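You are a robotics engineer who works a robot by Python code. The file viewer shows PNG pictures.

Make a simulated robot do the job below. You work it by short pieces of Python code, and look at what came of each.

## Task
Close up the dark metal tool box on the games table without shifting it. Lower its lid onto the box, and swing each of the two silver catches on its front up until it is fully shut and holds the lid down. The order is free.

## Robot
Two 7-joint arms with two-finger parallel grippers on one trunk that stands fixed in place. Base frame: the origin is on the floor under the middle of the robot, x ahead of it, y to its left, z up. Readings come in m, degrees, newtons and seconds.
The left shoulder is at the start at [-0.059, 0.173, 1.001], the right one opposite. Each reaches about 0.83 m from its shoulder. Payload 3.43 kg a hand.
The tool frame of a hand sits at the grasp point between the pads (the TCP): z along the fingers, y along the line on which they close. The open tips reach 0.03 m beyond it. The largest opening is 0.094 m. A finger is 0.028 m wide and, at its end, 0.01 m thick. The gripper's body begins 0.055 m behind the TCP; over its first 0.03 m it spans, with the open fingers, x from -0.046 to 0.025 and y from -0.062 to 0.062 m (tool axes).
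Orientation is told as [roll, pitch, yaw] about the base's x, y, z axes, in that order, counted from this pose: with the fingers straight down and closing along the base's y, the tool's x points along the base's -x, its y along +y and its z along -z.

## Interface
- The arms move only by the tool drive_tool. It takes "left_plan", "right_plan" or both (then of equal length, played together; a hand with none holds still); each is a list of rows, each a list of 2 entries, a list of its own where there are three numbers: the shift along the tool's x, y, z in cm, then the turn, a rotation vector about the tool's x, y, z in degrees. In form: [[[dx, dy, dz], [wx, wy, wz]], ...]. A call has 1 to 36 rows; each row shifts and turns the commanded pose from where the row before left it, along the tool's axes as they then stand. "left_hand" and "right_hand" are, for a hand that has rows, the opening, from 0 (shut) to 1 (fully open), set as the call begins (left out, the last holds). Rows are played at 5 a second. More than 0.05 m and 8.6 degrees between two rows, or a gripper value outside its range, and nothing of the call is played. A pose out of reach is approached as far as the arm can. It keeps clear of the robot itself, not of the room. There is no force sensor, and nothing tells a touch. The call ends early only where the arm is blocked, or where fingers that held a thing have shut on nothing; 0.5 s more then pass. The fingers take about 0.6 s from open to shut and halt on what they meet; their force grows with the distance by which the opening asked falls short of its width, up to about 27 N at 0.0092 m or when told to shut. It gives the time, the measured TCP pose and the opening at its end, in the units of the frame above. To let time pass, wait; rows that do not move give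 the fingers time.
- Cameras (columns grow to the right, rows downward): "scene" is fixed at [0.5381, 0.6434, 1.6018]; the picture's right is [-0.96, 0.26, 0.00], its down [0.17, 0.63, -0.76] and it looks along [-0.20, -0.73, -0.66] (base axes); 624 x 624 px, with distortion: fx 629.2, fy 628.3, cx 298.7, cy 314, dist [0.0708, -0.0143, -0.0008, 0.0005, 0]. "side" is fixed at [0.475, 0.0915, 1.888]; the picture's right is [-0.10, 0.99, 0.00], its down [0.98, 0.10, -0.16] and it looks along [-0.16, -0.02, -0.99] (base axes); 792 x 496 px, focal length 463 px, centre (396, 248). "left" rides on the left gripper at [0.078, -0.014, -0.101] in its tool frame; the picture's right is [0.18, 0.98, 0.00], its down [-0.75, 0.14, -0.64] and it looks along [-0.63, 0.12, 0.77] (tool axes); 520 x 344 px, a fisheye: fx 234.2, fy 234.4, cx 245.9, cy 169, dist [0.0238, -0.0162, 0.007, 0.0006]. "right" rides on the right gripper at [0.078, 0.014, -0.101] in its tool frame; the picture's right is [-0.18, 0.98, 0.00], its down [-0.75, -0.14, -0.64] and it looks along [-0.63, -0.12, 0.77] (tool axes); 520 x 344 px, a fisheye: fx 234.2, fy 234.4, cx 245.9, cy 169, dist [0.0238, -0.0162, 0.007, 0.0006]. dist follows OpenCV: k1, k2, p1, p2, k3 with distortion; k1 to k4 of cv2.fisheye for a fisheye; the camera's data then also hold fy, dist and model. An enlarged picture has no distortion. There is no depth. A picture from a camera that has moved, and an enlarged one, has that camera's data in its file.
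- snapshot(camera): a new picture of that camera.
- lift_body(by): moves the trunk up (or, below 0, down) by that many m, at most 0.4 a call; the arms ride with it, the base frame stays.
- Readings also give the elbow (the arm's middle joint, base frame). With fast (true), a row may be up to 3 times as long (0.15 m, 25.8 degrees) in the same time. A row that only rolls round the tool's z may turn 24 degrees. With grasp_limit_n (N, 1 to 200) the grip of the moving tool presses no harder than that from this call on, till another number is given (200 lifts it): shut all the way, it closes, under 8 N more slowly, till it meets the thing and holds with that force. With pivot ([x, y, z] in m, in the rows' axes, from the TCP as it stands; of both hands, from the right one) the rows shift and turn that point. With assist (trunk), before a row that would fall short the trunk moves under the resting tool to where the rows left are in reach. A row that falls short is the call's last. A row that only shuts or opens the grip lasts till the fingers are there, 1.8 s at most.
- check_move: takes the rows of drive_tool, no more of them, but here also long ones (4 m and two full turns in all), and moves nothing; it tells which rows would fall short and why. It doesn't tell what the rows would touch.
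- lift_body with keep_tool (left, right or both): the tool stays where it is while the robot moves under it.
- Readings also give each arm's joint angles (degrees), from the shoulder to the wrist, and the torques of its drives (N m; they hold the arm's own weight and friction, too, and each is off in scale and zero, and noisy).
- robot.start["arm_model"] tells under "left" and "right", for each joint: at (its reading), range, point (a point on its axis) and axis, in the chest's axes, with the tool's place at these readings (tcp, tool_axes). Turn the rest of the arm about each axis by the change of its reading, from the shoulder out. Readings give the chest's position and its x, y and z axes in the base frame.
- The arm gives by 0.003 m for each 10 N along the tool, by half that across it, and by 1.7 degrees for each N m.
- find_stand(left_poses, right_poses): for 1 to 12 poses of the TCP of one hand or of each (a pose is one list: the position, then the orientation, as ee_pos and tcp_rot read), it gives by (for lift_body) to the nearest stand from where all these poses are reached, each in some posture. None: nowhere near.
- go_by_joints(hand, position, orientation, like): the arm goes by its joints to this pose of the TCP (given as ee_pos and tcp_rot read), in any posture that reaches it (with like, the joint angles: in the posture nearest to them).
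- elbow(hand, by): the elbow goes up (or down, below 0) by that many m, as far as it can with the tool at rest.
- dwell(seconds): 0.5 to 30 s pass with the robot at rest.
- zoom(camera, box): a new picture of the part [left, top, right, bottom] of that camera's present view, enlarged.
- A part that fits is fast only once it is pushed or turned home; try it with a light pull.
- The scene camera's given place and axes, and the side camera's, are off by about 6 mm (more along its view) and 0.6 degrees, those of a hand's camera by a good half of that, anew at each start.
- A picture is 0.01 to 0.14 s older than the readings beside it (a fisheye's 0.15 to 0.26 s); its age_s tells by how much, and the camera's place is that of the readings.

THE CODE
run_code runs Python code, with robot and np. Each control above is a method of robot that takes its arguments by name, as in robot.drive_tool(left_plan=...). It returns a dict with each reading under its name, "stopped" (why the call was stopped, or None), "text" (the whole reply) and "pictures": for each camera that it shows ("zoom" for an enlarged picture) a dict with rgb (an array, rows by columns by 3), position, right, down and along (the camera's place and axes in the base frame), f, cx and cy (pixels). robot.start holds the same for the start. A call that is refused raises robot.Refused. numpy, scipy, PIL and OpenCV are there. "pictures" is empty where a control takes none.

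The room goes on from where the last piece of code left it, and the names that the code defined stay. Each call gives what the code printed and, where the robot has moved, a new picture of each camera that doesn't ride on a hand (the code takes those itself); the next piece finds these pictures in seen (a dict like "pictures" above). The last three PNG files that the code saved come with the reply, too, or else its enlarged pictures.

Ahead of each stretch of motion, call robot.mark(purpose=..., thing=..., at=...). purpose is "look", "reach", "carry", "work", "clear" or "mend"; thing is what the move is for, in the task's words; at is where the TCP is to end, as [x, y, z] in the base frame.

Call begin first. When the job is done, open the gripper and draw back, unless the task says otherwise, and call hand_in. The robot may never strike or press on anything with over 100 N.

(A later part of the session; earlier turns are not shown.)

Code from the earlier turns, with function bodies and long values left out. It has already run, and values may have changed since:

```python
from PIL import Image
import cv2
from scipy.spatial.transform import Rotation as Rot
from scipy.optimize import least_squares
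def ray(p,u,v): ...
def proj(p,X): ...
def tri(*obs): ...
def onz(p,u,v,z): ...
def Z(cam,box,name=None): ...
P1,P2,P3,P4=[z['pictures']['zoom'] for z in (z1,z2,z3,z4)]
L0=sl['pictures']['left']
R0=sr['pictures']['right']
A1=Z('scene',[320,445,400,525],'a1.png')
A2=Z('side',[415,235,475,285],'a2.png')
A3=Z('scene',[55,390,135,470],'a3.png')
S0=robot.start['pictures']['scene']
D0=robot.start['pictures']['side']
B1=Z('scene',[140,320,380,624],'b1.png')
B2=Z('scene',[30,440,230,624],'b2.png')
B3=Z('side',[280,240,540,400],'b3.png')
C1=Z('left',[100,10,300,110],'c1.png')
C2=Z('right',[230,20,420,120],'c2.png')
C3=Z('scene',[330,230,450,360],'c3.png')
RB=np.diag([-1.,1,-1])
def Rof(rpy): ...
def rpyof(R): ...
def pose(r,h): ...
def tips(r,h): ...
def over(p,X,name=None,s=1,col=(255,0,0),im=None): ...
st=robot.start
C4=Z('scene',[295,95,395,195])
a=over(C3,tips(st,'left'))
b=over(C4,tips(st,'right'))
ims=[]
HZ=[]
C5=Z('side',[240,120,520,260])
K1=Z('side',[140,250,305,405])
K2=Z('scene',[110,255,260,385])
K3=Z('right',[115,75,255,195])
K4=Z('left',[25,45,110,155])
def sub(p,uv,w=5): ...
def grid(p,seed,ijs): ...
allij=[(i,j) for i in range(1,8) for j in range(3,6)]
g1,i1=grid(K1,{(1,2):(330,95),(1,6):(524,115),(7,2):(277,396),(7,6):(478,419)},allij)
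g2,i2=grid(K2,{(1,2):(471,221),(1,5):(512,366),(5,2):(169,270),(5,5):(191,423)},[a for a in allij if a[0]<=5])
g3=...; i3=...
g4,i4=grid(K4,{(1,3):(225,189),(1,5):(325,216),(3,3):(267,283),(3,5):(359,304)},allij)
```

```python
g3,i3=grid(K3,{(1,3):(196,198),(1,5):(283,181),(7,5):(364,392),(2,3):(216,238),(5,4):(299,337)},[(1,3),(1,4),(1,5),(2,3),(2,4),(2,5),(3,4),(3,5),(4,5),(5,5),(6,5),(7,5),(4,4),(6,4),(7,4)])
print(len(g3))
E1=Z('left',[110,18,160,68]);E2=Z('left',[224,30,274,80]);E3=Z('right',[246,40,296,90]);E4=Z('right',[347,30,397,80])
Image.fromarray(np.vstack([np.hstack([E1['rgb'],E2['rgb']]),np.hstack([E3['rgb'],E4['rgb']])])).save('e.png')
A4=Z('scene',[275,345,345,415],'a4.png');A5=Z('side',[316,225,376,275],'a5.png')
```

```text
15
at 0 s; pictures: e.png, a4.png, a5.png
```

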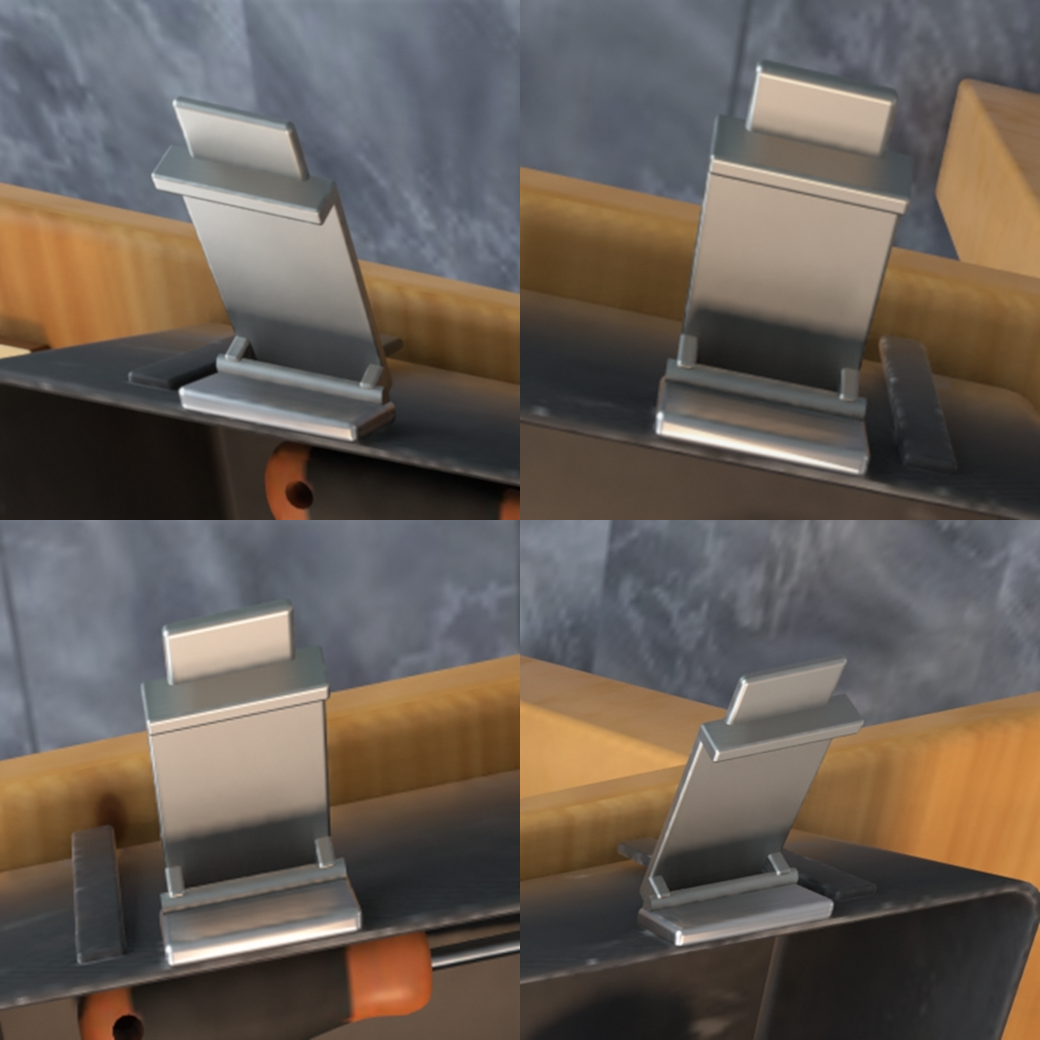

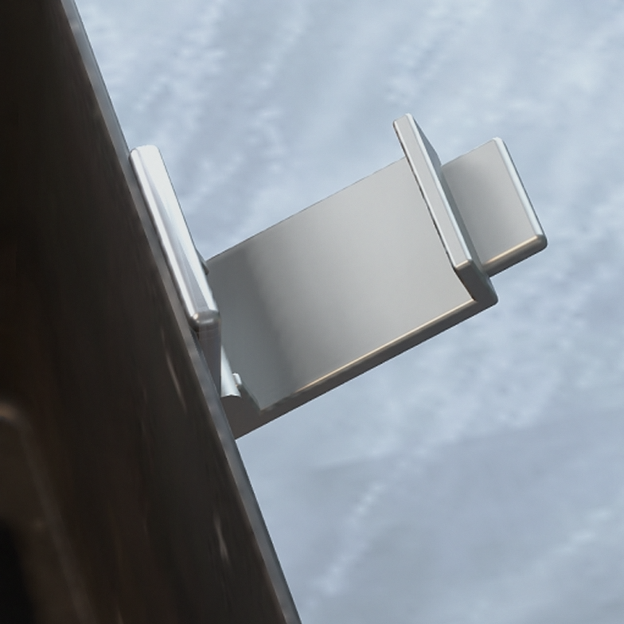

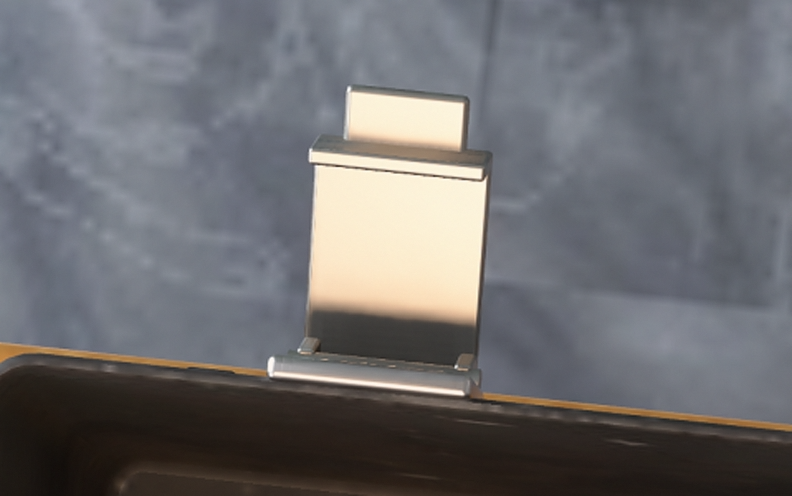

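```python
CAMS=['scene','side','left','right']
for n,ps in dict(scene=[S0,P1,P3,A1,A3,A4,B1,B2,C3,C4,K2],side=[D0,P2,P4,A2,A5,B3,C5,K1],left=[L0,C1,HZ[0],HZ[1],K4,E1,E2],right=[R0,C2,HZ[2],HZ[3],K3,E3,E4]).items():
    for p in ps:p['cam']=n
def Z(cam,box,name=None):
    p=robot.zoom(camera=cam,box=[float(b) for b in box])['pictures']['zoom'];p['cam']=cam
    if name: Image.fromarray(p['rgb']).save(name)
    return p
def corr(p,d):
    R=np.stack([p['right'],p['down'],p['along']],1);q=dict(p)
    q['position']=p['position']+R@d[:3];R=R@Rot.from_rotvec(d[3:]).as_matrix()
    q['right'],q['down'],q['along']=R.T;return q
F={
'Ltab-':[(A1,460,206),(A2,356,93),(E2,240,69),(E4,223,161)],
'Ltab+':[(A1,516,327),(E2,372,98),(E4,324,142)],
'Lhook-':[(A1,362,184),(A2,322,160),(E2,194,165),(E4,196,237)],
'Lhook+':[(A1,437,368),(A2,494,176),(E2,384,205),(E4,340,203)],
'Lbase-':[(A1,96,227),(A2,292,372),(E2,141,421),(E4,159,418)],
'Lbase+':[(A1,173,437),(A2,489,391),(E2,343,459),(E4,309,389)],
'Rtab-':[(A4,497,140),(A5,351,89),(E1,177,104),(E3,167,110)],
'Rtab+':[(A4,541,236),(A5,466,100),(E1,289,127),(E3,289,90)],
'Rhook-':[(A4,401,119),(A5,311,155),(E1,155,180),(E3,149,209)],
'Rhook+':[(A4,463,265),(A5,484,173),(E1,321,215),(E3,326,171)],
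'Rbase-':[(A4,142,151),(A5,272,367),(E1,183,398),(E3,169,433)],
'Rbase+':[(A4,205,315),(A5,468,387),(E1,352,429),(E3,358,398)],
'Lkp-':[(P3,270,403),(P4,547,291)],
'Lkp+':[(P3,275,474),(P4,615,297)],
'Lkr-':[(P3,195,421),(P4,543,349)],
'Lkr+':[(P3,197,487),(P4,608,355)],
'Rkp-':[(P3,254,91),(P4,156,247)],
'Rkp+':[(P3,258,137),(P4,223,254)],
'Rkr-':[(P3,193,103),(P4,151,305)],
'Rkr+':[(P3,194,146),(P4,214,311)],
'bar-':[(P3,227,223),(P4,322,295)],
'bar+':[(P3,231,323),(P4,442,306)],
'plier':[(B2,608,139),(P4,393,46),(HZ[0],458,245),(HZ[3],33,254)],
}
tl,tr=tips(st,'left'),tips(st,'right')
known=[(C3,143,267,tl[0]),(C3,254,248,tl[1]),(C3,290,536,tl[4]),(C4,167,350,tr[0]),(C4,285,335,tr[1]),(C4,301,556,tr[4]),
(C5,379/1.5,393/1.5,tr[4]),(C5,1045/1.5,579/1.5,tl[4]),
(HZ[0],353,225,tl[1]),(HZ[0],364,503,tl[0]),(HZ[1],202,221,tl[5]),(HZ[1],88,475,tl[4]),
(HZ[2],304,191,tr[1]),(HZ[2],417,447,tr[0]),(HZ[3],148,204,tr[5]),(HZ[3],139,482,tr[4])]
names=list(F)
def pin(p,X):
    X=np.atleast_2d(X)-p['position'];z=X@p['along']
    return np.stack([X@p['right']/z*p['f']+p['cx'],X@p['down']/z*p['f']+p['cy']],1)
def res(x,det=False):
    D=dict(zip(CAMS,x[:24].reshape(4,6)));bx,by,bz,ba,bs=x[24:29];pts=x[29:].reshape(-1,3);r={}
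    r['prior']=np.concatenate([D[c]/(np.array([.005,.005,.008,.008,.008,.008])*(1 if c in('scene','side') else .55)) for c in CAMS])
    for n,p,g in (('g1',K1,g1),('g2',K2,g2),('g3',K3,g3),('g4',K4,g4)):
        ij=np.array(list(g))*bs;X=np.stack([bx+ij[:,0]*np.cos(ba)-ij[:,1]*np.sin(ba),by+ij[:,0]*np.sin(ba)+ij[:,1]*np.cos(ba),bz+0*ij[:,0]],1)
        r[n]=(pin(corr(p,D[p['cam']]),X)-np.array(list(g.values()))-.5).ravel()/1.0
    r['known']=np.concatenate([(pin(corr(p,D[p['cam']]),X)[0]-(u,v))/p['f']*np.linalg.norm(X-p['position'])/.001 for p,u,v,X in known])
    r['F']=np.concatenate([(pin(corr(p,D[p['cam']]),X)[0]-(u,v))/2.5 for n,X in zip(names,pts) for p,u,v in F[n]])
    return r if det else np.concatenate(list(r.values()))
x0=np.concatenate([np.zeros(24),[.37,-.46,.77,0,.037],np.concatenate([tri(*F[n])[0] for n in names])])
so=least_squares(res,x0,x_scale=.01)
DD=dict(zip(CAMS,so.x[:24].reshape(4,6)))
np.set_printoptions(suppress=True,precision=4,linewidth=160)
for c in CAMS:print(c,DD[c][:3]*1000,np.degrees(DD[c][3:]))
print(so.x[24:29]);print({k:round(float(np.sqrt(np.mean(v**2))),2) for k,v in res(so.x,True).items()})
sd=np.sqrt(np.diag(np.linalg.inv(so.jac.T@so.jac)))
PT=dict(zip(names,so.x[29:].reshape(-1,3)))
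for n,s in zip(names,sd[29:].reshape(-1,3)):print(n,PT[n],s)
print(res(so.x,True)['known'])
def cc(p): return corr(p,DD[p['cam']])
G1=Z('scene',[55,320,135,400],'g1.png');G2=Z('side',[335,340,425,450],'g2.png');G3=Z('scene',[45,255,185,395],'g3.png')
```

```text
scene [ 1.0802  2.4553 -0.88  ] [ 0.3619 -0.4437  0.0069]
side [-1.0916  3.1724  1.2571] [-0.2174 -0.187  -0.1188]
left [0.5549 0.9009 4.9709] [ 0.0031  0.2279 -0.1871]
right [-2.2699 -1.4984  4.419 ] [ 0.3525 -0.1867 -0.1179]
[ 0.393  -0.4679  0.7618  0.0016  0.0375]
{'prior': 0.65, 'g1': 0.24, 'g2': 0.32, 'g3': 0.19, 'g4': 0.23, 'known': 0.5, 'F': 0.36}
Ltab- [0.3    0.1692 0.8667] [0.0007 0.0007 0.0016]
Ltab+ [0.2998 0.1953 0.8672] [0.0007 0.0008 0.0016]
Lhook- [0.3167 0.1632 0.8712] [0.0007 0.0007 0.0015]
Lhook+ [0.3163 0.2016 0.8706] [0.0007 0.0008 0.0015]
Lbase- [0.3649 0.1607 0.8729] [0.0007 0.0007 0.0015]
Lbase+ [0.3646 0.2042 0.8727] [0.0008 0.0008 0.0015]
Rtab- [ 0.3004 -0.0542  0.8669] [0.0007 0.0008 0.0016]
Rtab+ [ 0.3004 -0.0281  0.8677] [0.0007 0.0008 0.0016]
Rhook- [ 0.3171 -0.0608  0.8708] [0.0007 0.0008 0.0016]
Rhook+ [ 0.3169 -0.0219  0.8707] [0.0007 0.0008 0.0016]
Rbase- [ 0.3656 -0.0632  0.8725] [0.0008 0.0009 0.0016]
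Rbase+ [ 0.3652 -0.0194  0.8735] [0.0007 0.0008 0.0016]
Lkp- [0.621  0.1631 1.0836] [0.0013 0.0015 0.0022]
Lkp+ [0.6205 0.2018 1.0827] [0.0013 0.0014 0.0022]
Lkr- [0.6525 0.164  1.0825] [0.0014 0.0015 0.0022]
Lkr+ [0.6516 0.2006 1.0831] [0.0014 0.0015 0.0022]
Rkp- [ 0.6211 -0.0604  1.0842] [0.0014 0.002  0.0025]
Rkp+ [ 0.6207 -0.0222  1.083 ] [0.0014 0.0019 0.0024]
Rkr- [ 0.6526 -0.0589  1.0839] [0.0015 0.002  0.0025]
Rkr+ [ 0.6523 -0.0231  1.0832] [0.0014 0.0019 0.0024]
bar- [0.6378 0.0364 1.0792] [0.0014 0.0017 0.0024]
bar+ [0.637  0.105  1.0784] [0.0014 0.0016 0.0023]
plier [0.5014 0.0485 0.7672] [0.0013 0.001  0.0025]
[ 0.3808  0.3963  0.7555  0.3392 -0.2112 -0.5897 -0.3454 -0.1553  0.3711 -0.1694 -1.0268 -0.7869  0.4226  0.5379 -0.0804 -0.1062  0.7987 -0.5608  0.5755
  0.2378 -0.1435 -0.8248 -0.6088 -0.0757  0.1432 -0.4923  0.5293  0.349  -0.4273  0.1967 -0.6166  0.6011]
at 0 s; pictures: g1.png, g2.png, g3.png
```

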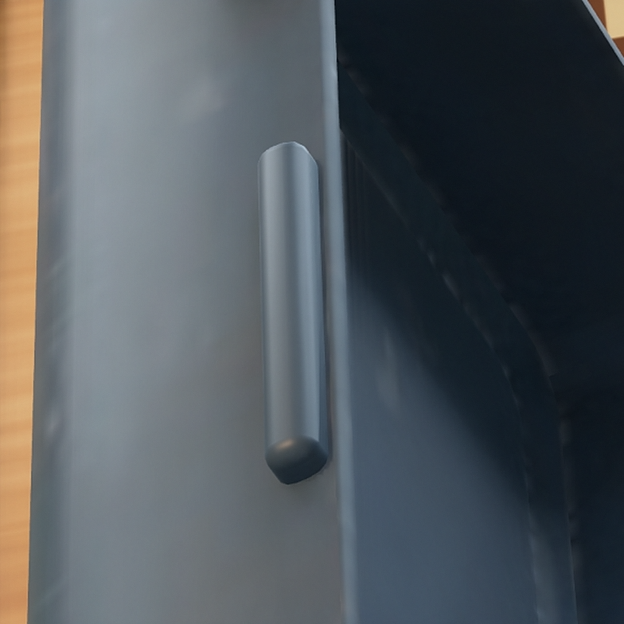

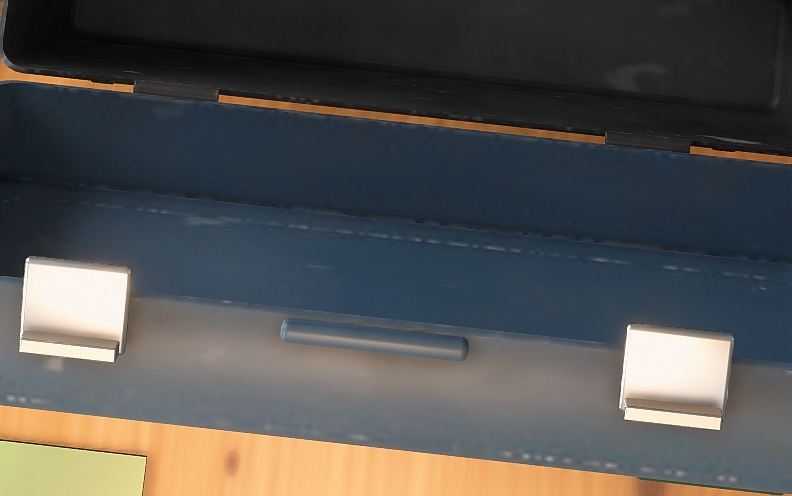

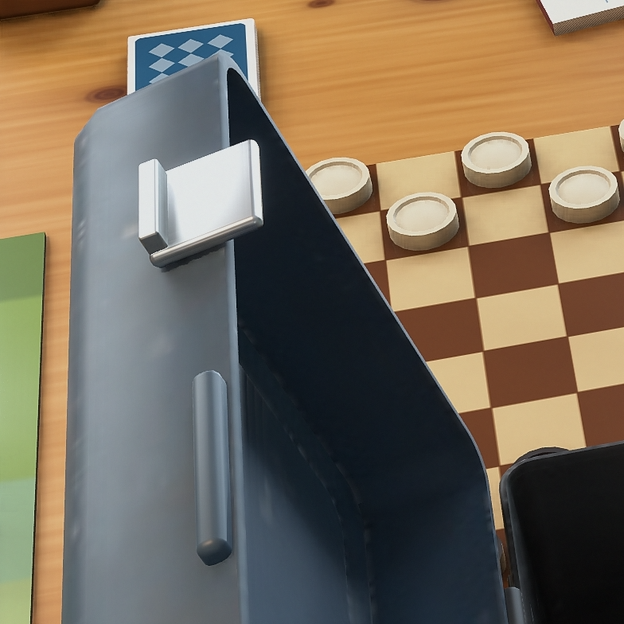

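```python
def T(*obs): return tri(*[(cc(p),u,v) for p,u,v in obs])
def ony(p,u,v,y):
    o,d=ray(cc(p),u,v);return (o+d*(y-o[1])/d[1]).round(4)
def onx(p,u,v,x):
    o,d=ray(cc(p),u,v);return (o+d*(x-o[0])/d[0]).round(4)
def line_xz(*obs):
    A=[];b=[]
    for p,u,v in obs:
        o,d=ray(cc(p),u,v);n=np.array([-d[2],d[0]]);n/=np.linalg.norm(n);A.append(n);b.append(n@o[[0,2]])
    X=np.linalg.lstsq(np.array(A),np.array(b),rcond=None)[0];return X,np.array(A)@X-b
print('front rim',line_xz((A1,35,100),(A4,112,120),(E1,250,430),(E3,100,460),(A5,600,408)))
print('hinge L-',T((B2,458,250),(G2,606,138)),'L+',T((B2,468,340),(G2,690,147)))
print('hinge R-',T((P3,401,344),(G2,134,87)),'R+',T((P3,405,393),(G2,218,95)))
print('pivot lug',T((E1,238,347),(E3,174,360)),T((E1,372,374),(E3,324,330),(A4,236,378)),T((E2,168,350),(E4,139,367)),T((E2,329,383),(E4,259,343),(A1,198,480)))
print('pivot rod',T((E1,218,365),(E3,162,380)),T((E1,386,396),(E3,345,348)))
print('hook foot',T((E1,170,147),(E3,142,166)),T((E1,335,184),(E3,322,129),(A4,495,299)))
for u,v in((618,200),(605,380),(65,130),(42,330),(300,374),(300,384)):print('rim',onz(cc(B3),u,v,.88))
for y in (.272,.276):
  print(y)
  for n,(u,v) in dict(rimtop=(243,240),rimmid=(350,348),rimlow=(465,470),rimbot=(476,484),topbot=(335,516),topmid=(200,397),toptop=(92,293)).items(): print(n,ony(B2,u,v,y))
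print('box corner',T((B1,501,462),(B3,614,126),(C1,483,358),(C2,415,281)))
print('box corner back',T((B2,500,486),(B3,594,411)),T((B1,105,85),(B3,42,352)))
print('lid corner',T((B2,231,217),(P4,723,323)),T((G3,228,60),(P4,50,246)))
H1=Z('scene',[160,500,210,550],'h1.png');H2=Z('side',[410,355,455,385],'h2.png');H3=Z('right',[245,135,305,195],'h3.png')
```

```text
front rim (array([0.3684, 0.8751]), array([ 0.0004, -0.0012, -0.0012,  0.0009,  0.0011]))
hinge L- (array([0.575 , 0.1635, 0.875 ]), [0.0001, 0.0001]) L+ (array([0.5755, 0.2034, 0.8724]), [0.0003, 0.0003])
hinge R- (array([ 0.5749, -0.0606,  0.8739]), [0.001, 0.001]) R+ (array([ 0.5755, -0.0209,  0.8722]), [0.0001, 0.0001])
pivot lug (array([ 0.357 , -0.0594,  0.8462]), [0.0001, 0.0001]) (array([ 0.3569, -0.0237,  0.8488]), [0.0014, 0.0008, 0.0021]) (array([0.3566, 0.1645, 0.847 ]), [0.0001, 0.0001]) (array([0.3565, 0.1996, 0.8488]), [0.0008, 0.0005, 0.0013])
pivot rod (array([ 0.3605, -0.063 ,  0.8513]), [0.0008, 0.0008]) (array([ 0.361 , -0.019 ,  0.8492]), [0.0, 0.0])
hook foot (array([ 0.3109, -0.0609,  0.8604]), [0.0001, 0.0001]) (array([ 0.3108, -0.0213,  0.8609]), [0.0001, 0.0001, 0.0001])
rim [0.4231 0.2703 0.88  ]
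rim [0.5479 0.2711 0.88  ]
rim [ 0.4159 -0.1262  0.88  ]
rim [ 0.5563 -0.1227  0.88  ]
rim [0.5667 0.06   0.88  ]
rim [0.5734 0.0608 0.88  ]
0.272
rimtop [0.6275 0.272  1.0689]
rimmid [0.6071 0.272  0.9972]
rimlow [0.5816 0.272  0.9013]
rimbot [0.5791 0.272  0.8895]
topbot [0.6296 0.272  0.8921]
topmid [0.6567 0.272  0.9895]
toptop [0.6739 0.272  1.0594]
0.276
rimtop [0.6266 0.276  1.0746]
rimmid [0.6064 0.276  1.0037]
rimlow [0.5811 0.276  0.9088]
rimbot [0.5786 0.276  0.8971]
topbot [0.6286 0.276  0.8997]
topmid [0.6554 0.276  0.996 ]
toptop [0.6724 0.276  1.0652]
box corner (array([0.371 , 0.264 , 0.8723]), [0.001, 0.001, 0.0009, 0.0006])
box corner back (array([0.5708, 0.2664, 0.8728]), [0.0006, 0.0006]) (array([ 0.5714, -0.1222,  0.8722]), [0.0005, 0.0005])
lid corner (array([0.6298, 0.2658, 1.0729]), [0.0003, 0.0003]) (array([ 0.6301, -0.1244,  1.0699]), [0.0005, 0.0005])
at 0 s; pictures: h1.png, h2.png, h3.png
```

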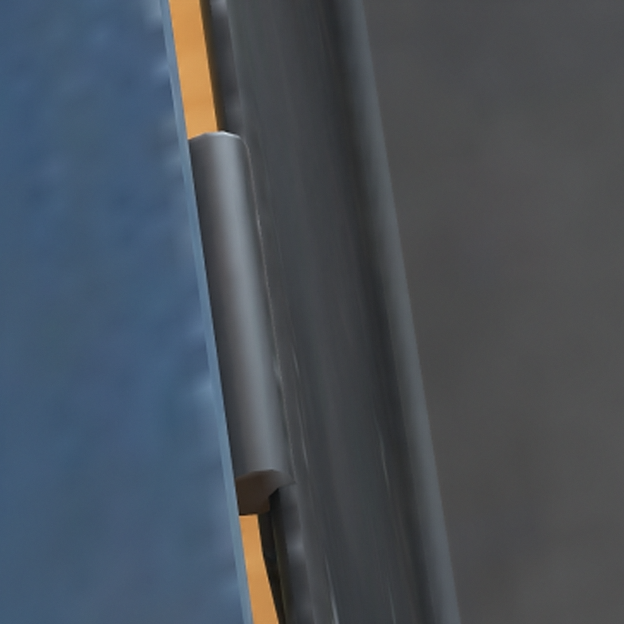

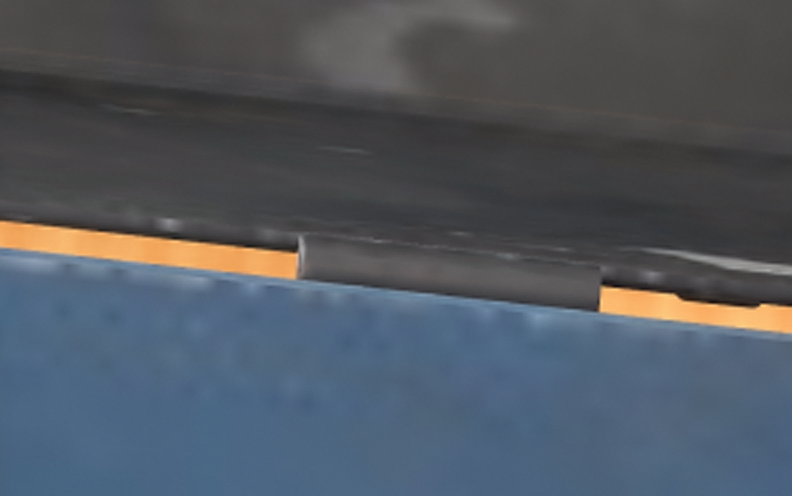

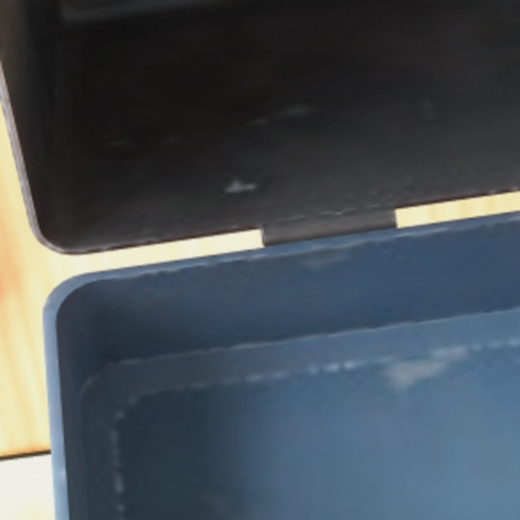

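```python
HG=np.array([.5765,0.0705,.872])
def U(th):t=np.radians(th);return np.array([-np.cos(t),0,np.sin(t)])
def N(th):t=np.radians(th);return np.array([np.sin(t),0,np.cos(t)])
def Rh(down,roll=0,yaw=0):
    # fingers point ahead, `down` degrees below level; roll about the fingers; yaw about base z
    return Rot.from_euler('z',yaw,degrees=True).as_matrix()@Rot.from_euler('y',down-90,degrees=True).as_matrix()@RB@Rot.from_euler('z',roll,degrees=True).as_matrix()
p=HG+.219*U(105)+.0245*N(105)
for dn in (105,90,75,60,50,40):
    for roll in (90,-90):
        try:
            r=robot.find_stand(left_poses=[list(p)+list(rpyof(Rh(dn,roll)))]);print(dn,roll,r['text'])
        except Exception as e:print(dn,roll,e)
am=st['arm_model']['left'];P=np.array(am['point'])
print(np.linalg.norm(P[3]-P[1]),np.linalg.norm(P[5]-P[3]),np.linalg.norm(P[5]-am['tcp']))
```

```text
105 90 by: None
105 -90 by: None
90 90 by: None
90 -90 by: None
75 90 by: None
75 -90 by: None
60 90 by: None
60 -90 by: None
50 90 by: None
50 -90 by: None
40 90 by: None
40 -90 by: None
0.324391584354465 0.29972230480896817 0.20507669297119066
at 0 s; pictures: scene, side
```

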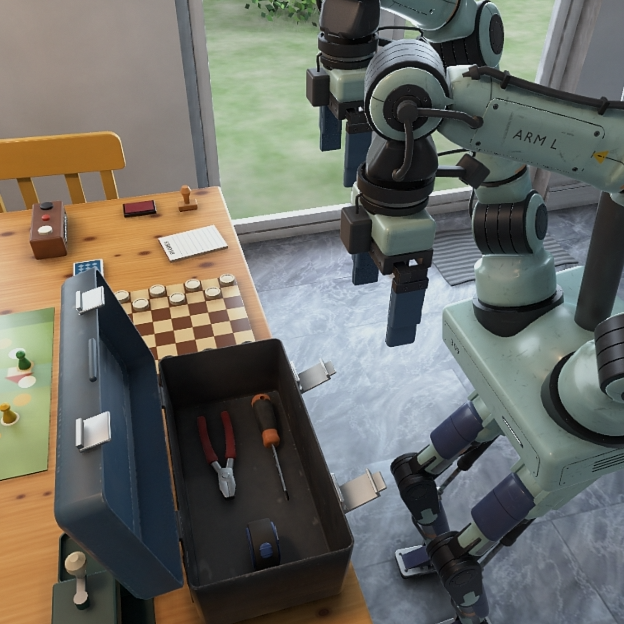

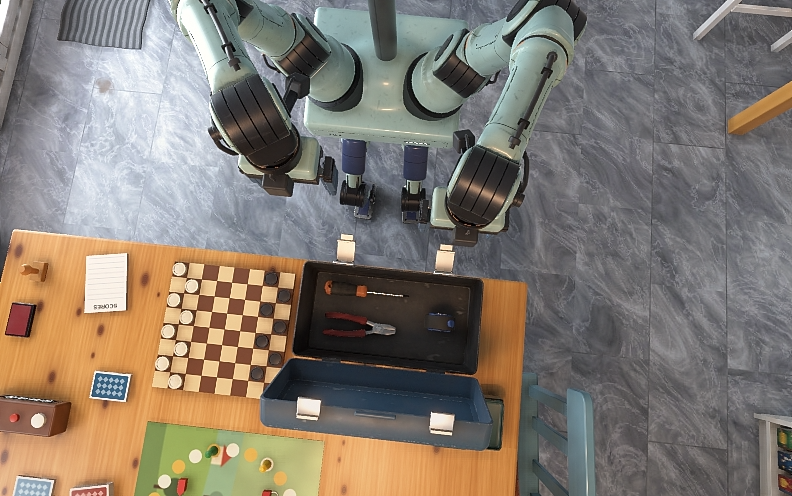

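```python
cur=dict(st)
def fk(h,q,r=None,full=False):
    r=r or cur;am=st['arm_model'][h];R=np.eye(3);t=np.zeros(3);pts=[]
    for a,p,dq in zip(am['axis'],am['point'],np.radians(np.array(q)-am['at'])):
        a=np.array(a)/np.linalg.norm(a);p=np.array(p);pts.append(R@p+t)
        Q=Rot.from_rotvec(a*dq).as_matrix();t=t+R@(p-Q@p);R=R@Q
    C=np.array(r['chest axes']).T;c=np.array(r['chest position'])
    tp=C@(R@am['tcp']+t)+c;tR=C@R@np.array(am['tool_axes']).T
    return (tp,tR,np.array(pts)@C.T+c) if full else (tp,tR)
print(fk('left',st['left_joint angles'],full=True))
def rowsto(p0,R0_,poses):
    rows=[]
    for p,R in poses:
        rows.append([[float(x) for x in (R0_.T@(p-p0))*100],[float(x) for x in Rot.from_matrix(R0_.T@R).as_rotvec(degrees=True)]]);p0,R0_=p,R
    return rows
pl,Rl=pose(st,'left')
for P_ in ([.657,.07,1.077],[.657,.125,1.077],[.63,.182,1.10]):
  for dn in (50,40,30,20,10,0):
    for roll in (0,90):
        r=robot.find_stand(left_poses=[list(P_)+list(rpyof(Rh(dn,roll)))]);print(P_,dn,roll,r['text'],end=' | ')
    print(np.linalg.norm(np.array(P_)-.205*Rh(dn)[:,2]-[-.0575,.174,1.0005]).round(3))
print(robot.check_move(left_plan=rowsto(pl,Rl,[(np.array([.657,.07,1.077]),Rh(40,90))]))['text'])
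print(robot.check_move(left_plan=rowsto(pl,Rl,[(np.array([.63,.182,1.10]),Rh(30,0))]))['text'])
```

```text
(array([0.3225, 0.1706, 1.1944]), array([[-1.    , -0.0006,  0.0008],
       [-0.0007,  1.    ,  0.0005],
       [-0.0008,  0.0005, -1.    ]]), array([[-0.0791,  0.1201,  0.8536],
       [-0.0575,  0.1743,  1.0006],
       [-0.0336,  0.2027,  1.0898],
       [ 0.0536,  0.2526,  1.2951],
       [ 0.1377,  0.2369,  1.35  ],
       [ 0.3223,  0.1705,  1.3995],
       [ 0.3224,  0.1705,  1.3294]]))
[0.657, 0.07, 1.077] 50 0 by: None | [0.657, 0.07, 1.077] 50 90 by: None | 0.636
[0.657, 0.07, 1.077] 40 0 by: None | [0.657, 0.07, 1.077] 40 90 by: None | 0.604
[0.657, 0.07, 1.077] 30 0 by: 0.0 | [0.657, 0.07, 1.077] 30 90 by: 0.0 | 0.575
[0.657, 0.07, 1.077] 20 0 by: 0.0 | [0.657, 0.07, 1.077] 20 90 by: 0.0 | 0.552
[0.657, 0.07, 1.077] 10 0 by: 0.0 | [0.657, 0.07, 1.077] 10 90 by: 0.0 | 0.535
solution.py:74: UserWarning: Gimbal lock detected. Setting third angle to zero since it is not possible to uniquely determine all angles.
[0.657, 0.07, 1.077] 0 0 by: 0.0 | [0.657, 0.07, 1.077] 0 90 by: 0.0 | 0.526
[0.657, 0.125, 1.077] 50 0 by: None | [0.657, 0.125, 1.077] 50 90 by: None | 0.63
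[0.657, 0.125, 1.077] 40 0 by: None | [0.657, 0.125, 1.077] 40 90 by: None | 0.597
[0.657, 0.125, 1.077] 30 0 by: 0.0 | [0.657, 0.125, 1.077] 30 90 by: 0.0 | 0.568
[0.657, 0.125, 1.077] 20 0 by: 0.0 | [0.657, 0.125, 1.077] 20 90 by: 0.0 | 0.544
[0.657, 0.125, 1.077] 10 0 by: 0.0 | [0.657, 0.125, 1.077] 10 90 by: 0.0 | 0.527
[0.657, 0.125, 1.077] 0 0 by: 0.0 | [0.657, 0.125, 1.077] 0 90 by: 0.0 | 0.518
[0.63, 0.182, 1.1] 50 0 by: None | [0.63, 0.182, 1.1] 50 90 by: None | 0.612
[0.63, 0.182, 1.1] 40 0 by: 0.0 | [0.63, 0.182, 1.1] 40 90 by: 0.0 | 0.579
[0.63, 0.182, 1.1] 30 0 by: 0.0 | [0.63, 0.182, 1.1] 30 90 by: 0.0 | 0.549
[0.63, 0.182, 1.1] 20 0 by: 0.0 | [0.63, 0.182, 1.1] 20 90 by: 0.0 | 0.523
[0.63, 0.182, 1.1] 10 0 by: 0.0 | [0.63, 0.182, 1.1] 10 90 by: 0.0 | 0.504
[0.63, 0.182, 1.1] 0 0 by: 0.0 | [0.63, 0.182, 1.1] 0 90 by: 0.0 | 0.493
every row is in reach
every row is in reach
at 0 s; pictures: scene, side
```

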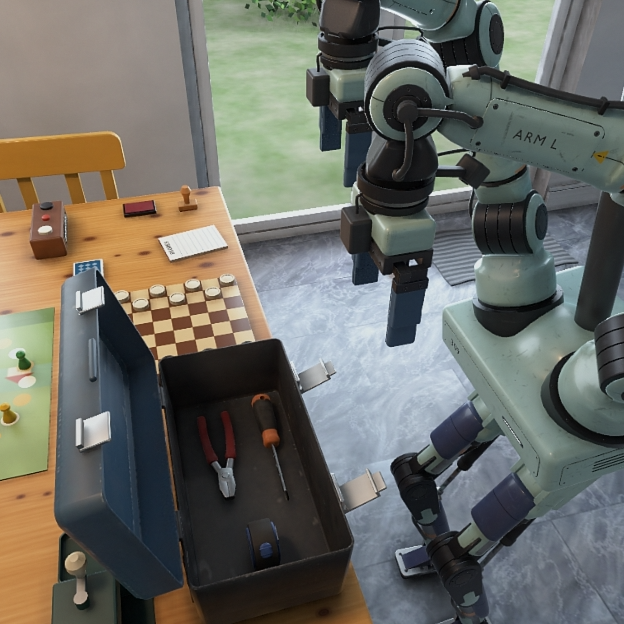

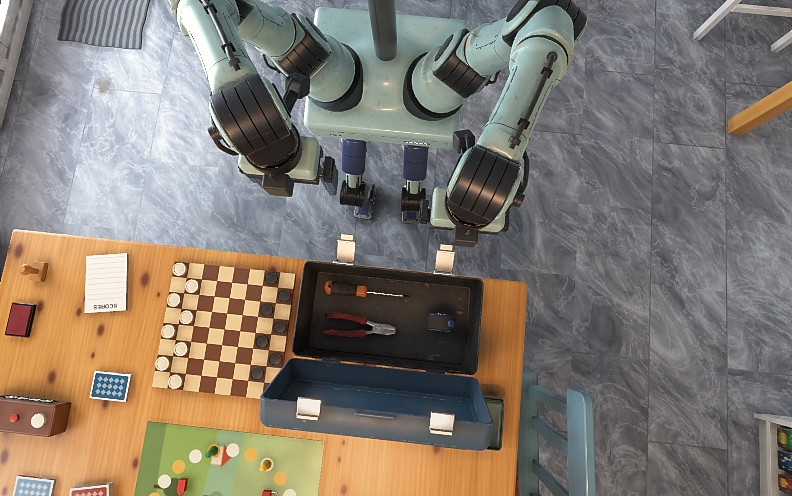

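```python
import warnings;warnings.filterwarnings('ignore')
A=np.array
def chk(h,poses):
    p,R=pose(cur,h)
    try:return robot.check_move(**{h+'_plan':rowsto(p,R,poses)})['text']
    except robot.Refused as e:return 'refused '+str(e)
def catch_poses(y,R):
    # rough path of the fingertip middle
    return [(A([x,y,z])-.03*R[:,2],R) for x,z in((.272,.875),(.28,.84),(.298,.84),(.312,.875),(.345,.89),(.30,.93))]
for roll in (90,-90):
    R=Rh(45,roll)
    lid=[(A([.59,.0705,1.115]),R),(A([.656,.0705,1.049]),R),(A([.53,.0705,1.085]),R),(A([.44,.0705,1.04]),R),(A([.385,.0705,.93]),R),(A([.31,.0705,.96]),R)]
    print(roll,'lid',chk('left',lid))
    for dn,yaw in ((45,0),(40,0),(45,-25),(35,-30),(25,-45),(35,30)):
        R2=Rh(dn,roll,yaw)
        print(roll,dn,yaw,'L,R:',chk('left',lid+catch_poses(.182,R2)+catch_poses(-.041,R2)))
        print(roll,dn,yaw,'R,L:',chk('left',lid+catch_poses(-.041,R2)+catch_poses(.182,R2)))
```

```text
90 lid every row is in reach
90 45 0 L,R: left hand would fall short: row 7, 8, 9, 10, 11, 12, 13 (row 7: joint 4 at its end (1 is at the shoulder); short by 0.115 m and 0.0 degrees; another posture of the arm reaches the last pose; with assist the robot looks for a place from which the rows are in reach)
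90 45 0 R,L: left hand would fall short: row 13, 14, 15, 16, 17, 18 (row 13: joint 4 at its end (1 is at the shoulder); short by 0.158 m and 0.0 degrees; the last pose is in reach with the trunk moved by -0.05 m; with assist the robot looks for a place from which the rows are in reach)
90 40 0 L,R: left hand would fall short: row 7, 8, 9, 10, 11, 12, 13, 14 (row 7: joint 4 at its end (1 is at the shoulder); short by 0.12 m and 4.0 degrees; another posture of the arm reaches the last pose; with assist the robot looks for a place from which the rows are in reach)
90 40 0 R,L: left hand would fall short: row 13, 14, 15, 16, 17, 18 (row 13: joint 4 at its end (1 is at the shoulder); short by 0.177 m and 0.0 degrees; the last pose is in reach with the trunk moved by -0.1 m; with assist the robot looks for a place from which the rows are in reach)
90 45 -25 L,R: left hand would fall short: row 7, 8, 9, 10, 11, 12, 13, 14, 15 (row 7: joint 4 at its end (1 is at the shoulder); short by 0.124 m and 21.0 degrees; another posture of the arm reaches the last pose; with assist the robot looks for a place from which the rows are in reach)
90 45 -25 R,L: left hand would fall short: row 7, 8, 13, 14, 15, 16, 17, 18 (row 7: joint 4 at its end (1 is at the shoulder); short by 0.067 m and 12.0 degrees; the last pose is in reach with the trunk moved by -0.05 m; with assist the robot looks for a place from which the rows are in reach)
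90 35 -30 L,R: left hand would fall short: row 7, 8, 9, 10, 11, 12, 13, 14, 15, 16, 18 (row 7: joint 4 at its end (1 is at the shoulder); short by 0.135 m and 28.0 degrees; the last pose is in reach with the trunk moved by -0.05 m; with assist the robot looks for a place from which the rows are in reach)
90 35 -30 R,L: left hand would fall short: row 7, 8, 9, 10, 12, 13, 14, 15, 16, 17, 18 (row 7: joint 4 at its end (1 is at the shoulder); short by 0.1 m and 24.0 degrees; the last pose is in reach with the trunk moved by -0.05 m; with assist the robot looks for a place from which the rows are in reach)
90 25 -45 L,R: left hand would fall short: row 7, 8, 9, 10, 11, 12, 13, 14, 15, 16, 17, 18 (row 7: joint 4 at its end (1 is at the shoulder); short by 0.145 m and 44.0 degrees; the last pose is in reach with the trunk moved by -0.1 m; with assist the robot looks for a place from which the rows are in reach)
90 25 -45 R,L: left hand would fall short: row 7, 8, 9, 10, 11, 12, 13, 14, 15, 16, 17, 18 (row 7: joint 4 at its end (1 is at the shoulder); short by 0.109 m and 41.0 degrees; another posture of the arm reaches the last pose; with assist the robot looks for a place from which the rows are in reach)
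90 35 30 L,R: left hand would fall short: row 7, 8, 9, 10, 12, 13 (row 7: joint 4 at its end (1 is at the shoulder); short by 0.107 m and 25.0 degrees; another posture of the arm reaches the last pose; with assist the robot looks for a place from which the rows are in reach)
90 35 30 R,L: left hand would fall short: row 13, 14, 15, 16, 18 (row 13: joint 4 at its end (1 is at the shoulder); short by 0.087 m and 0.0 degrees; the last pose is in reach with the trunk moved by -0.05 m; with assist the robot looks for a place from which the rows are in reach)
-90 lid every row is in reach
-90 45 0 L,R: left hand would fall short: row 7, 8, 9, 10, 11, 12, 13 (row 7: joint 4 at its end (1 is at the shoulder); short by 0.115 m and 0.0 degrees; another posture of the arm reaches the last pose; with assist the robot looks for a place from which the rows are in reach)
-90 45 0 R,L: left hand would fall short: row 13, 14, 15, 16, 17, 18 (row 13: joint 4 at its end (1 is at the shoulder); short by 0.158 m and 0.0 degrees; the last pose is in reach with the trunk moved by -0.05 m; with assist the robot looks for a place from which the rows are in reach)
-90 40 0 L,R: left hand would fall short: row 7, 8, 9, 10, 11, 12, 13, 14 (row 7: joint 4 at its end (1 is at the shoulder); short by 0.12 m and 4.0 degrees; another posture of the arm reaches the last pose; with assist the robot looks for a place from which the rows are in reach)
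-90 40 0 R,L: left hand would fall short: row 7, 13, 14, 15, 16, 17, 18 (row 7: the arm would meet the robot's body; short by 0.011 m and 0.0 degrees; the last pose is in reach with the trunk moved by -0.1 m; with assist the robot looks for a place from which the rows are in reach)
-90 45 -25 L,R: left hand would fall short: row 7, 8, 9, 10, 11, 12, 13, 14, 15 (row 7: joint 4 at its end (1 is at the shoulder); short by 0.124 m and 21.0 degrees; another posture of the arm reaches the last pose; with assist the robot looks for a place from which the rows are in reach)
-90 45 -25 R,L: left hand would fall short: row 7, 8, 13, 14, 15, 16, 17, 18 (row 7: joint 4 at its end (1 is at the shoulder); short by 0.067 m and 12.0 degrees; the last pose is in reach with the trunk moved by -0.05 m; with assist the robot looks for a place from which the rows are in reach)
-90 35 -30 L,R: left hand would fall short: row 7, 8, 9, 10, 11, 12, 13, 14, 15, 16, 18 (row 7: joint 4 at its end (1 is at the shoulder); short by 0.135 m and 28.0 degrees; the last pose is in reach with the trunk moved by -0.05 m; with assist the robot looks for a place from which the rows are in reach)
-90 35 -30 R,L: left hand would fall short: row 7, 8, 9, 10, 12, 13, 14, 15, 16, 17, 18 (row 7: joint 4 at its end (1 is at the shoulder); short by 0.1 m and 24.0 degrees; the last pose is in reach with the trunk moved by -0.05 m; with assist the robot looks for a place from which the rows are in reach)
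-90 25 -45 L,R: left hand would fall short: row 7, 8, 9, 10, 11, 12, 13, 14, 15, 16, 17, 18 (row 7: joint 4 at its end (1 is at the shoulder); short by 0.145 m and 44.0 degrees; the last pose is in reach with the trunk moved by -0.1 m; with assist the robot looks for a place from which the rows are in reach)
-90 25 -45 R,L: left hand would fall short: row 7, 8, 9, 10, 11, 12, 13, 14, 15, 16, 17, 18 (row 7: joint 4 at its end (1 is at the shoulder); short by 0.109 m and 41.0 degrees; another posture of the arm reaches the last pose; with assist the robot looks for a place from which the rows are in reach)
-90 35 30 L,R: left hand would fall short: row 7, 8, 9, 10, 11, 12, 13, 14, 15, 16, 17, 18 (row 7: joint 4 at its end (1 is at the shoulder); short by 0.108 m and 26.0 degrees; another posture of the arm reaches the last pose; with assist the robot looks for a place from which the rows are in reach)
-90 35 30 R,L: left hand would fall short: row 7, 13, 14, 15, 16, 18 (row 7: the arm would meet the robot's body; short by 0.075 m and 15.0 degrees; the last pose is in reach with the trunk moved by -0.05 m; with assist the robot looks for a place from which the rows are in reach)
at 0 s; pictures: scene, side
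```

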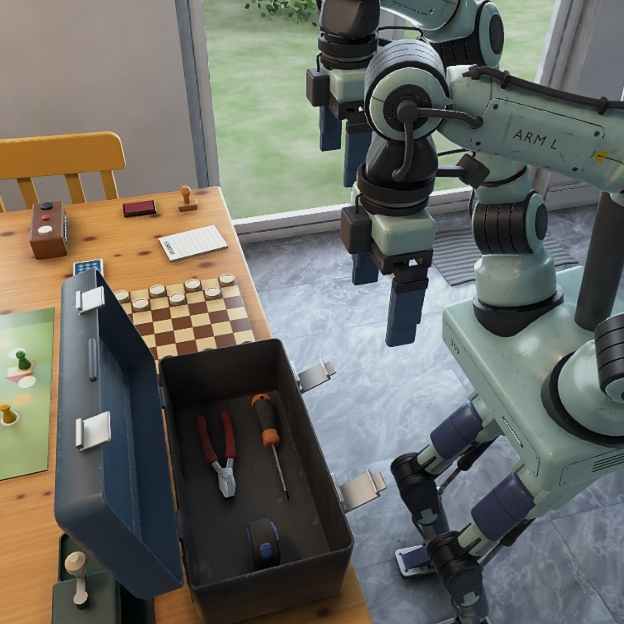

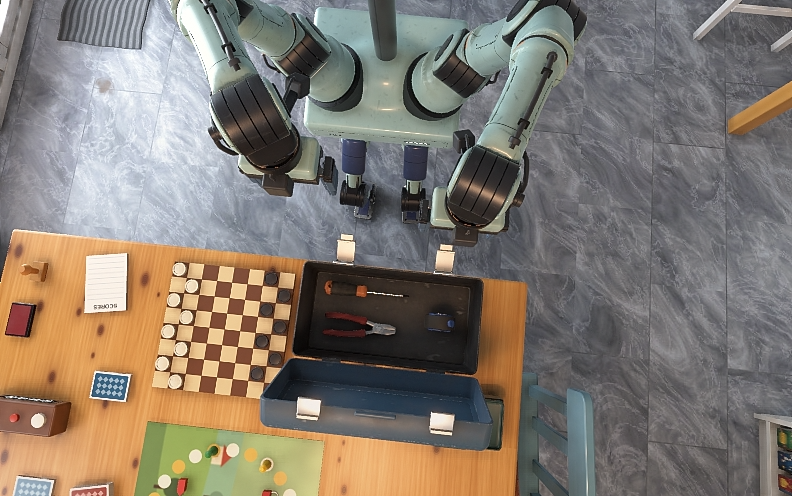

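```python
def short(t):return t.replace(' hand would fall short','').replace('; with assist the robot looks for a place from which the rows are in reach','').replace('(1 is at the shoulder)','')
for roll in (90,-90):
  for yl in (-.092,.007):
    R=Rh(45,roll)
    lid=[(A([.59,yl,1.115]),R),(A([.656,yl,1.049]),R),(A([.53,yl,1.085]),R),(A([.44,yl,1.04]),R),(A([.375,yl,.925]),R),(A([.33,yl,.96]),R)]
    print(roll,yl,'lid',short(chk('right',lid)))
  yl=-.092
  lid=[(A([.59,yl,1.115]),R),(A([.656,yl,1.049]),R),(A([.53,yl,1.085]),R),(A([.44,yl,1.04]),R),(A([.375,yl,.925]),R),(A([.33,yl,.96]),R)]
  for dn,yaw in ((45,0),(55,0),(60,0),(45,-25),(45,25),(35,60)):
        R2=Rh(dn,roll,yaw)
        print(roll,dn,yaw,'R,L:',short(chk('right',lid+catch_poses(-.041,R2)+catch_poses(.182,R2))))
print('right arm, catches only')
for roll in (0,90,-90):
  for dn,yaw in ((45,0),(60,0),(50,45),(35,60),(45,75)):
        R2=Rh(dn,roll,yaw)
        print(roll,dn,yaw,'R,L:',short(chk('right',catch_poses(-.041,R2)+catch_poses(.182,R2))))
```

```text
90 -0.092 lid every row is in reach
90 0.007 lid right: row 2, 6 (row 2: the arm is stretched; short by 0.005 m and 0.0 degrees; another posture of the arm reaches the last pose)
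90 45 0 R,L: right: row 7, 8, 9, 10 (row 7: joint 4 at its end ; short by 0.067 m and 0.0 degrees; another posture of the arm reaches the last pose)
90 55 0 R,L: right: row 8 (row 8: joint 4 at its end ; short by 0.036 m and 0.0 degrees; another posture of the arm reaches the last pose)
90 60 0 R,L: every row is in reach
90 45 -25 R,L: every row is in reach
90 45 25 R,L: right: row 7, 8, 9, 10, 12, 13 (row 7: joint 4 at its end ; short by 0.074 m and 16.0 degrees; another posture of the arm reaches the last pose)
90 35 60 R,L: right: row 7, 8, 9 (row 7: joint 4 at its end ; short by 0.079 m and 46.0 degrees; another posture of the arm reaches the last pose)
-90 -0.092 lid every row is in reach
-90 0.007 lid right: row 2 (row 2: the arm is stretched; short by 0.005 m and 0.0 degrees; another posture of the arm reaches the last pose)
-90 45 0 R,L: right: row 7, 8, 9 (row 7: joint 4 at its end ; short by 0.067 m and 0.0 degrees; another posture of the arm reaches the last pose)
-90 55 0 R,L: right: row 8 (row 8: joint 4 at its end ; short by 0.036 m and 0.0 degrees; another posture of the arm reaches the last pose)
-90 60 0 R,L: every row is in reach
-90 45 -25 R,L: every row is in reach
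-90 45 25 R,L: right: row 7, 8, 9, 10, 12, 13 (row 7: joint 4 at its end ; short by 0.074 m and 16.0 degrees; another posture of the arm reaches the last pose)
-90 35 60 R,L: right: row 7, 8, 9, 10, 11, 12, 13 (row 7: joint 4 at its end ; short by 0.079 m and 46.0 degrees; another posture of the arm reaches the last pose)
right arm, catches only
0 45 0 R,L: right: row 1, 2, 3 (row 1: joint 4 at its end ; short by 0.048 m and 6.0 degrees; another posture of the arm reaches the last pose)
0 60 0 R,L: every row is in reach
0 50 45 R,L: right: row 1, 2, 3, 4, 7, 8, 9, 10, 11 (row 1: joint 4 at its end ; short by 0.025 m and 4.0 degrees; another posture of the arm reaches the last pose)
0 35 60 R,L: right: row 1, 2, 7, 8, 9, 10, 11, 12 (row 1: joint 4 at its end ; short by 0.043 m and 10.0 degrees; another posture of the arm reaches the last pose)
0 45 75 R,L: every row is in reach
90 45 0 R,L: right: row 1, 2, 3, 4, 5, 6, 7, 8, 9, 10, 11, 12 (row 1: joint 4, 7 at its end ; short by 0.07 m and 20.0 degrees; another posture of the arm reaches the last pose)
90 60 0 R,L: right: row 2, 3, 7, 8, 9 (row 2: the arm would meet the robot's body; short by 0.021 m and 0.0 degrees; another posture of the arm reaches the last pose)
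90 50 45 R,L: right: row 1, 2, 3, 4, 5, 6 (row 1: joint 4 at its end ; short by 0.022 m and 4.0 degrees; another posture of the arm reaches the last pose)
90 35 60 R,L: right: row 1 (row 1: joint 4 at its end ; short by 0.019 m and 3.0 degrees; another posture of the arm reaches the last pose)
90 45 75 R,L: every row is in reach
-90 45 0 R,L: right: row 1, 2, 3 (row 1: joint 4 at its end ; short by 0.041 m and 11.0 degrees; another posture of the arm reaches the last pose)
-90 60 0 R,L: every row is in reach
-90 50 45 R,L: right: row 1, 2, 3 (row 1: joint 4 at its end ; short by 0.039 m and 16.0 degrees; another posture of the arm reaches the last pose)
-90 35 60 R,L: right: row 1, 2, 3 (row 1: joint 4 at its end ; short by 0.096 m and 43.0 degrees; another posture of the arm reaches the last pose)
-90 45 75 R,L: right: row 7, 8, 9, 10, 11, 12 (row 7: joint 1 at its end ; short by 0.149 m and 0.0 degrees; another posture of the arm reaches the last pose)
at 0 s; pictures: scene, side
```

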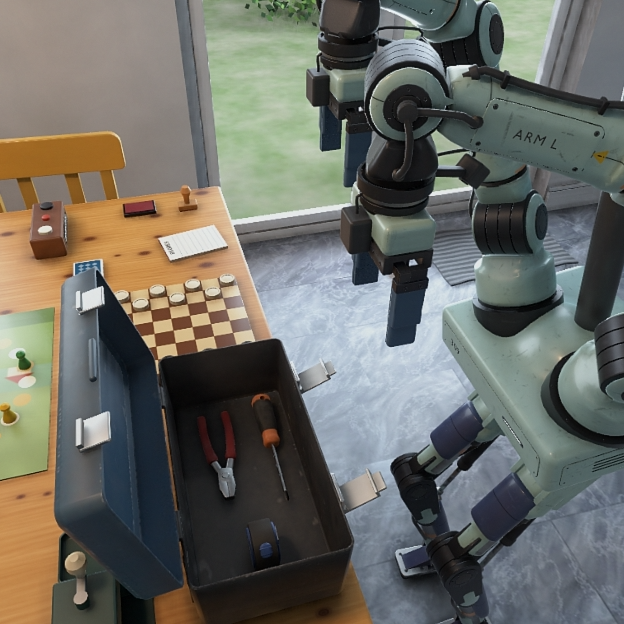

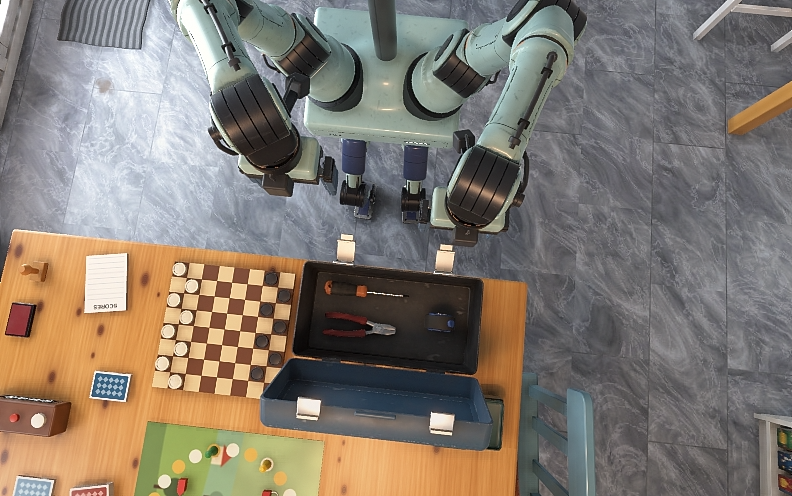

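```python
from scipy.spatial.transform import Slerp
def lidco(X,th=105):d=A(X)-HG;return round(float(d@U(th)),4),round(float(d@N(th)),4)
for p,u,v in((G2,400,450),(G1,37,300)):
    X=onz(cc(p),u,v,1.056);print('top edge silhouette',X,lidco(X))
for p,u,v in((G2,540,332),(G1,352,450)):
    X=onz(cc(p),u,v,1.073);print('rim',X,lidco(X))
print('rib',T((E1,128,378),(E3,77,441)),T((E1,172,384),(E3,123,434)))
YL=-.096;AL=47;RL=Rh(AL,-90);zt=RL[:,2];mt=A([-zt[2],0,zt[0]]);W=.062
def LP(th,r,n,y=YL):X=HG+r*U(th)+n*N(th);X[1]=y;return X
def pull(th,c=0,e=.017):return LP(th,.209,.049)+(e-.03)*zt-(W/2-c)*mt
def ease(n):s=np.arange(1,n+1)/n;return s*s*(3-2*s)
def bez(ps,s):
    ps=[A(p,float) for p in ps]
    while len(ps)>1:ps=[a*(1-s)+b*s for a,b in zip(ps,ps[1:])]
    return ps[0]
def path(ps,Ra,Rb,n):
    sl=Slerp([0,1],Rot.from_matrix([Ra,Rb]));return [(bez(ps,s),sl(s).as_matrix()) for s in ease(n)]
cmd={h:pose(st,h) for h in('left','right')}
pre=pull(105,.008)-.045*zt
plan1=path([cmd['right'][0],pre-.12*zt,pre],cmd['right'][1],RL,20)
rows=rowsto(*cmd['right'],plan1);print(pre,max(np.linalg.norm(r[0]) for r in rows),max(np.linalg.norm(r[1]) for r in rows))
print([round(float(np.linalg.norm(p-.205*R[:,2]-[-.0575,-.1725,1.0005])),3) for p,R in plan1+[(pull(105,.005),RL)]])
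print(chk('right',plan1+[(pull(105,.005),RL)]+[(pull(t),RL) for t in (95,80,65,50)]))
def sect(frames,name):
    s=2400;im=np.full((900,1200,3),255,np.uint8)
    def px(X):return (int((X[0]-.24)*s),int((1.19-X[2])*s))
    def poly(ps,c):cv2.polylines(im,[A([px(p) for p in ps])],True,c,1,cv2.LINE_AA)
    poly([[.3675,0,.873],[.574,0,.873],[.574,0,.76],[.3675,0,.76]],(0,0,0));poly([[.357,0,.846],[.3,0,.867]],(90,90,90))
    for k,(th,p,R,w) in enumerate(frames):
        c=[(255,0,0),(0,140,0),(0,0,255)][k%3]
        poly([LP(th,*a) for a in((.209,.001),(.209,.049),(.003,.049),(.003,.046),(.206,.046),(.206,.001))],c)
        for sg in(-1,1):poly([p+R@A([0,sg*(w/2+a),b]) for a,b in((0,.03),(.01,.03),(.016,-.055),(0,-.055))],c)
        poly([p+R@A([0,a,b]) for a,b in((-.062,-.055),(.062,-.055),(.062,-.085),(-.062,-.085))],c)
    Image.fromarray(im).save(name)
def rest(th,e=.017,w=.094):return LP(th,.209,.001)+(e-.03)*zt+w/2*mt
sect([(105,pull(105,.005),RL,W),(72,pull(72),RL,W),(45,pull(45),RL,W),(7,rest(7),RL,.094)],'sect.png')
```

```text
top edge silhouette [0.6802 0.0842 1.056 ] (0.2046, 0.0525)
top edge silhouette [0.6804 0.035  1.056 ] (0.2046, 0.0527)
rim [0.6288 0.1316 1.073 ] (0.2077, -0.0015)
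rim [0.6304 0.099  1.073 ] (0.2081, 0.0)
rib (array([ 0.3678, -0.0851,  0.8576]), [0.0001, 0.0001]) (array([ 0.3678, -0.0739,  0.8572]), [0.0007, 0.0007])
[ 0.6215 -0.096   1.0879] 2.946893478105582 7.308491818429009
[0.567, 0.571, 0.575, 0.581, 0.587, 0.594, 0.599, 0.604, 0.607, 0.609, 0.609, 0.608, 0.606, 0.604, 0.602, 0.599, 0.597, 0.595, 0.594, 0.594, 0.608]
every row is in reach
at 0 s; pictures: scene, side, sect.png
```

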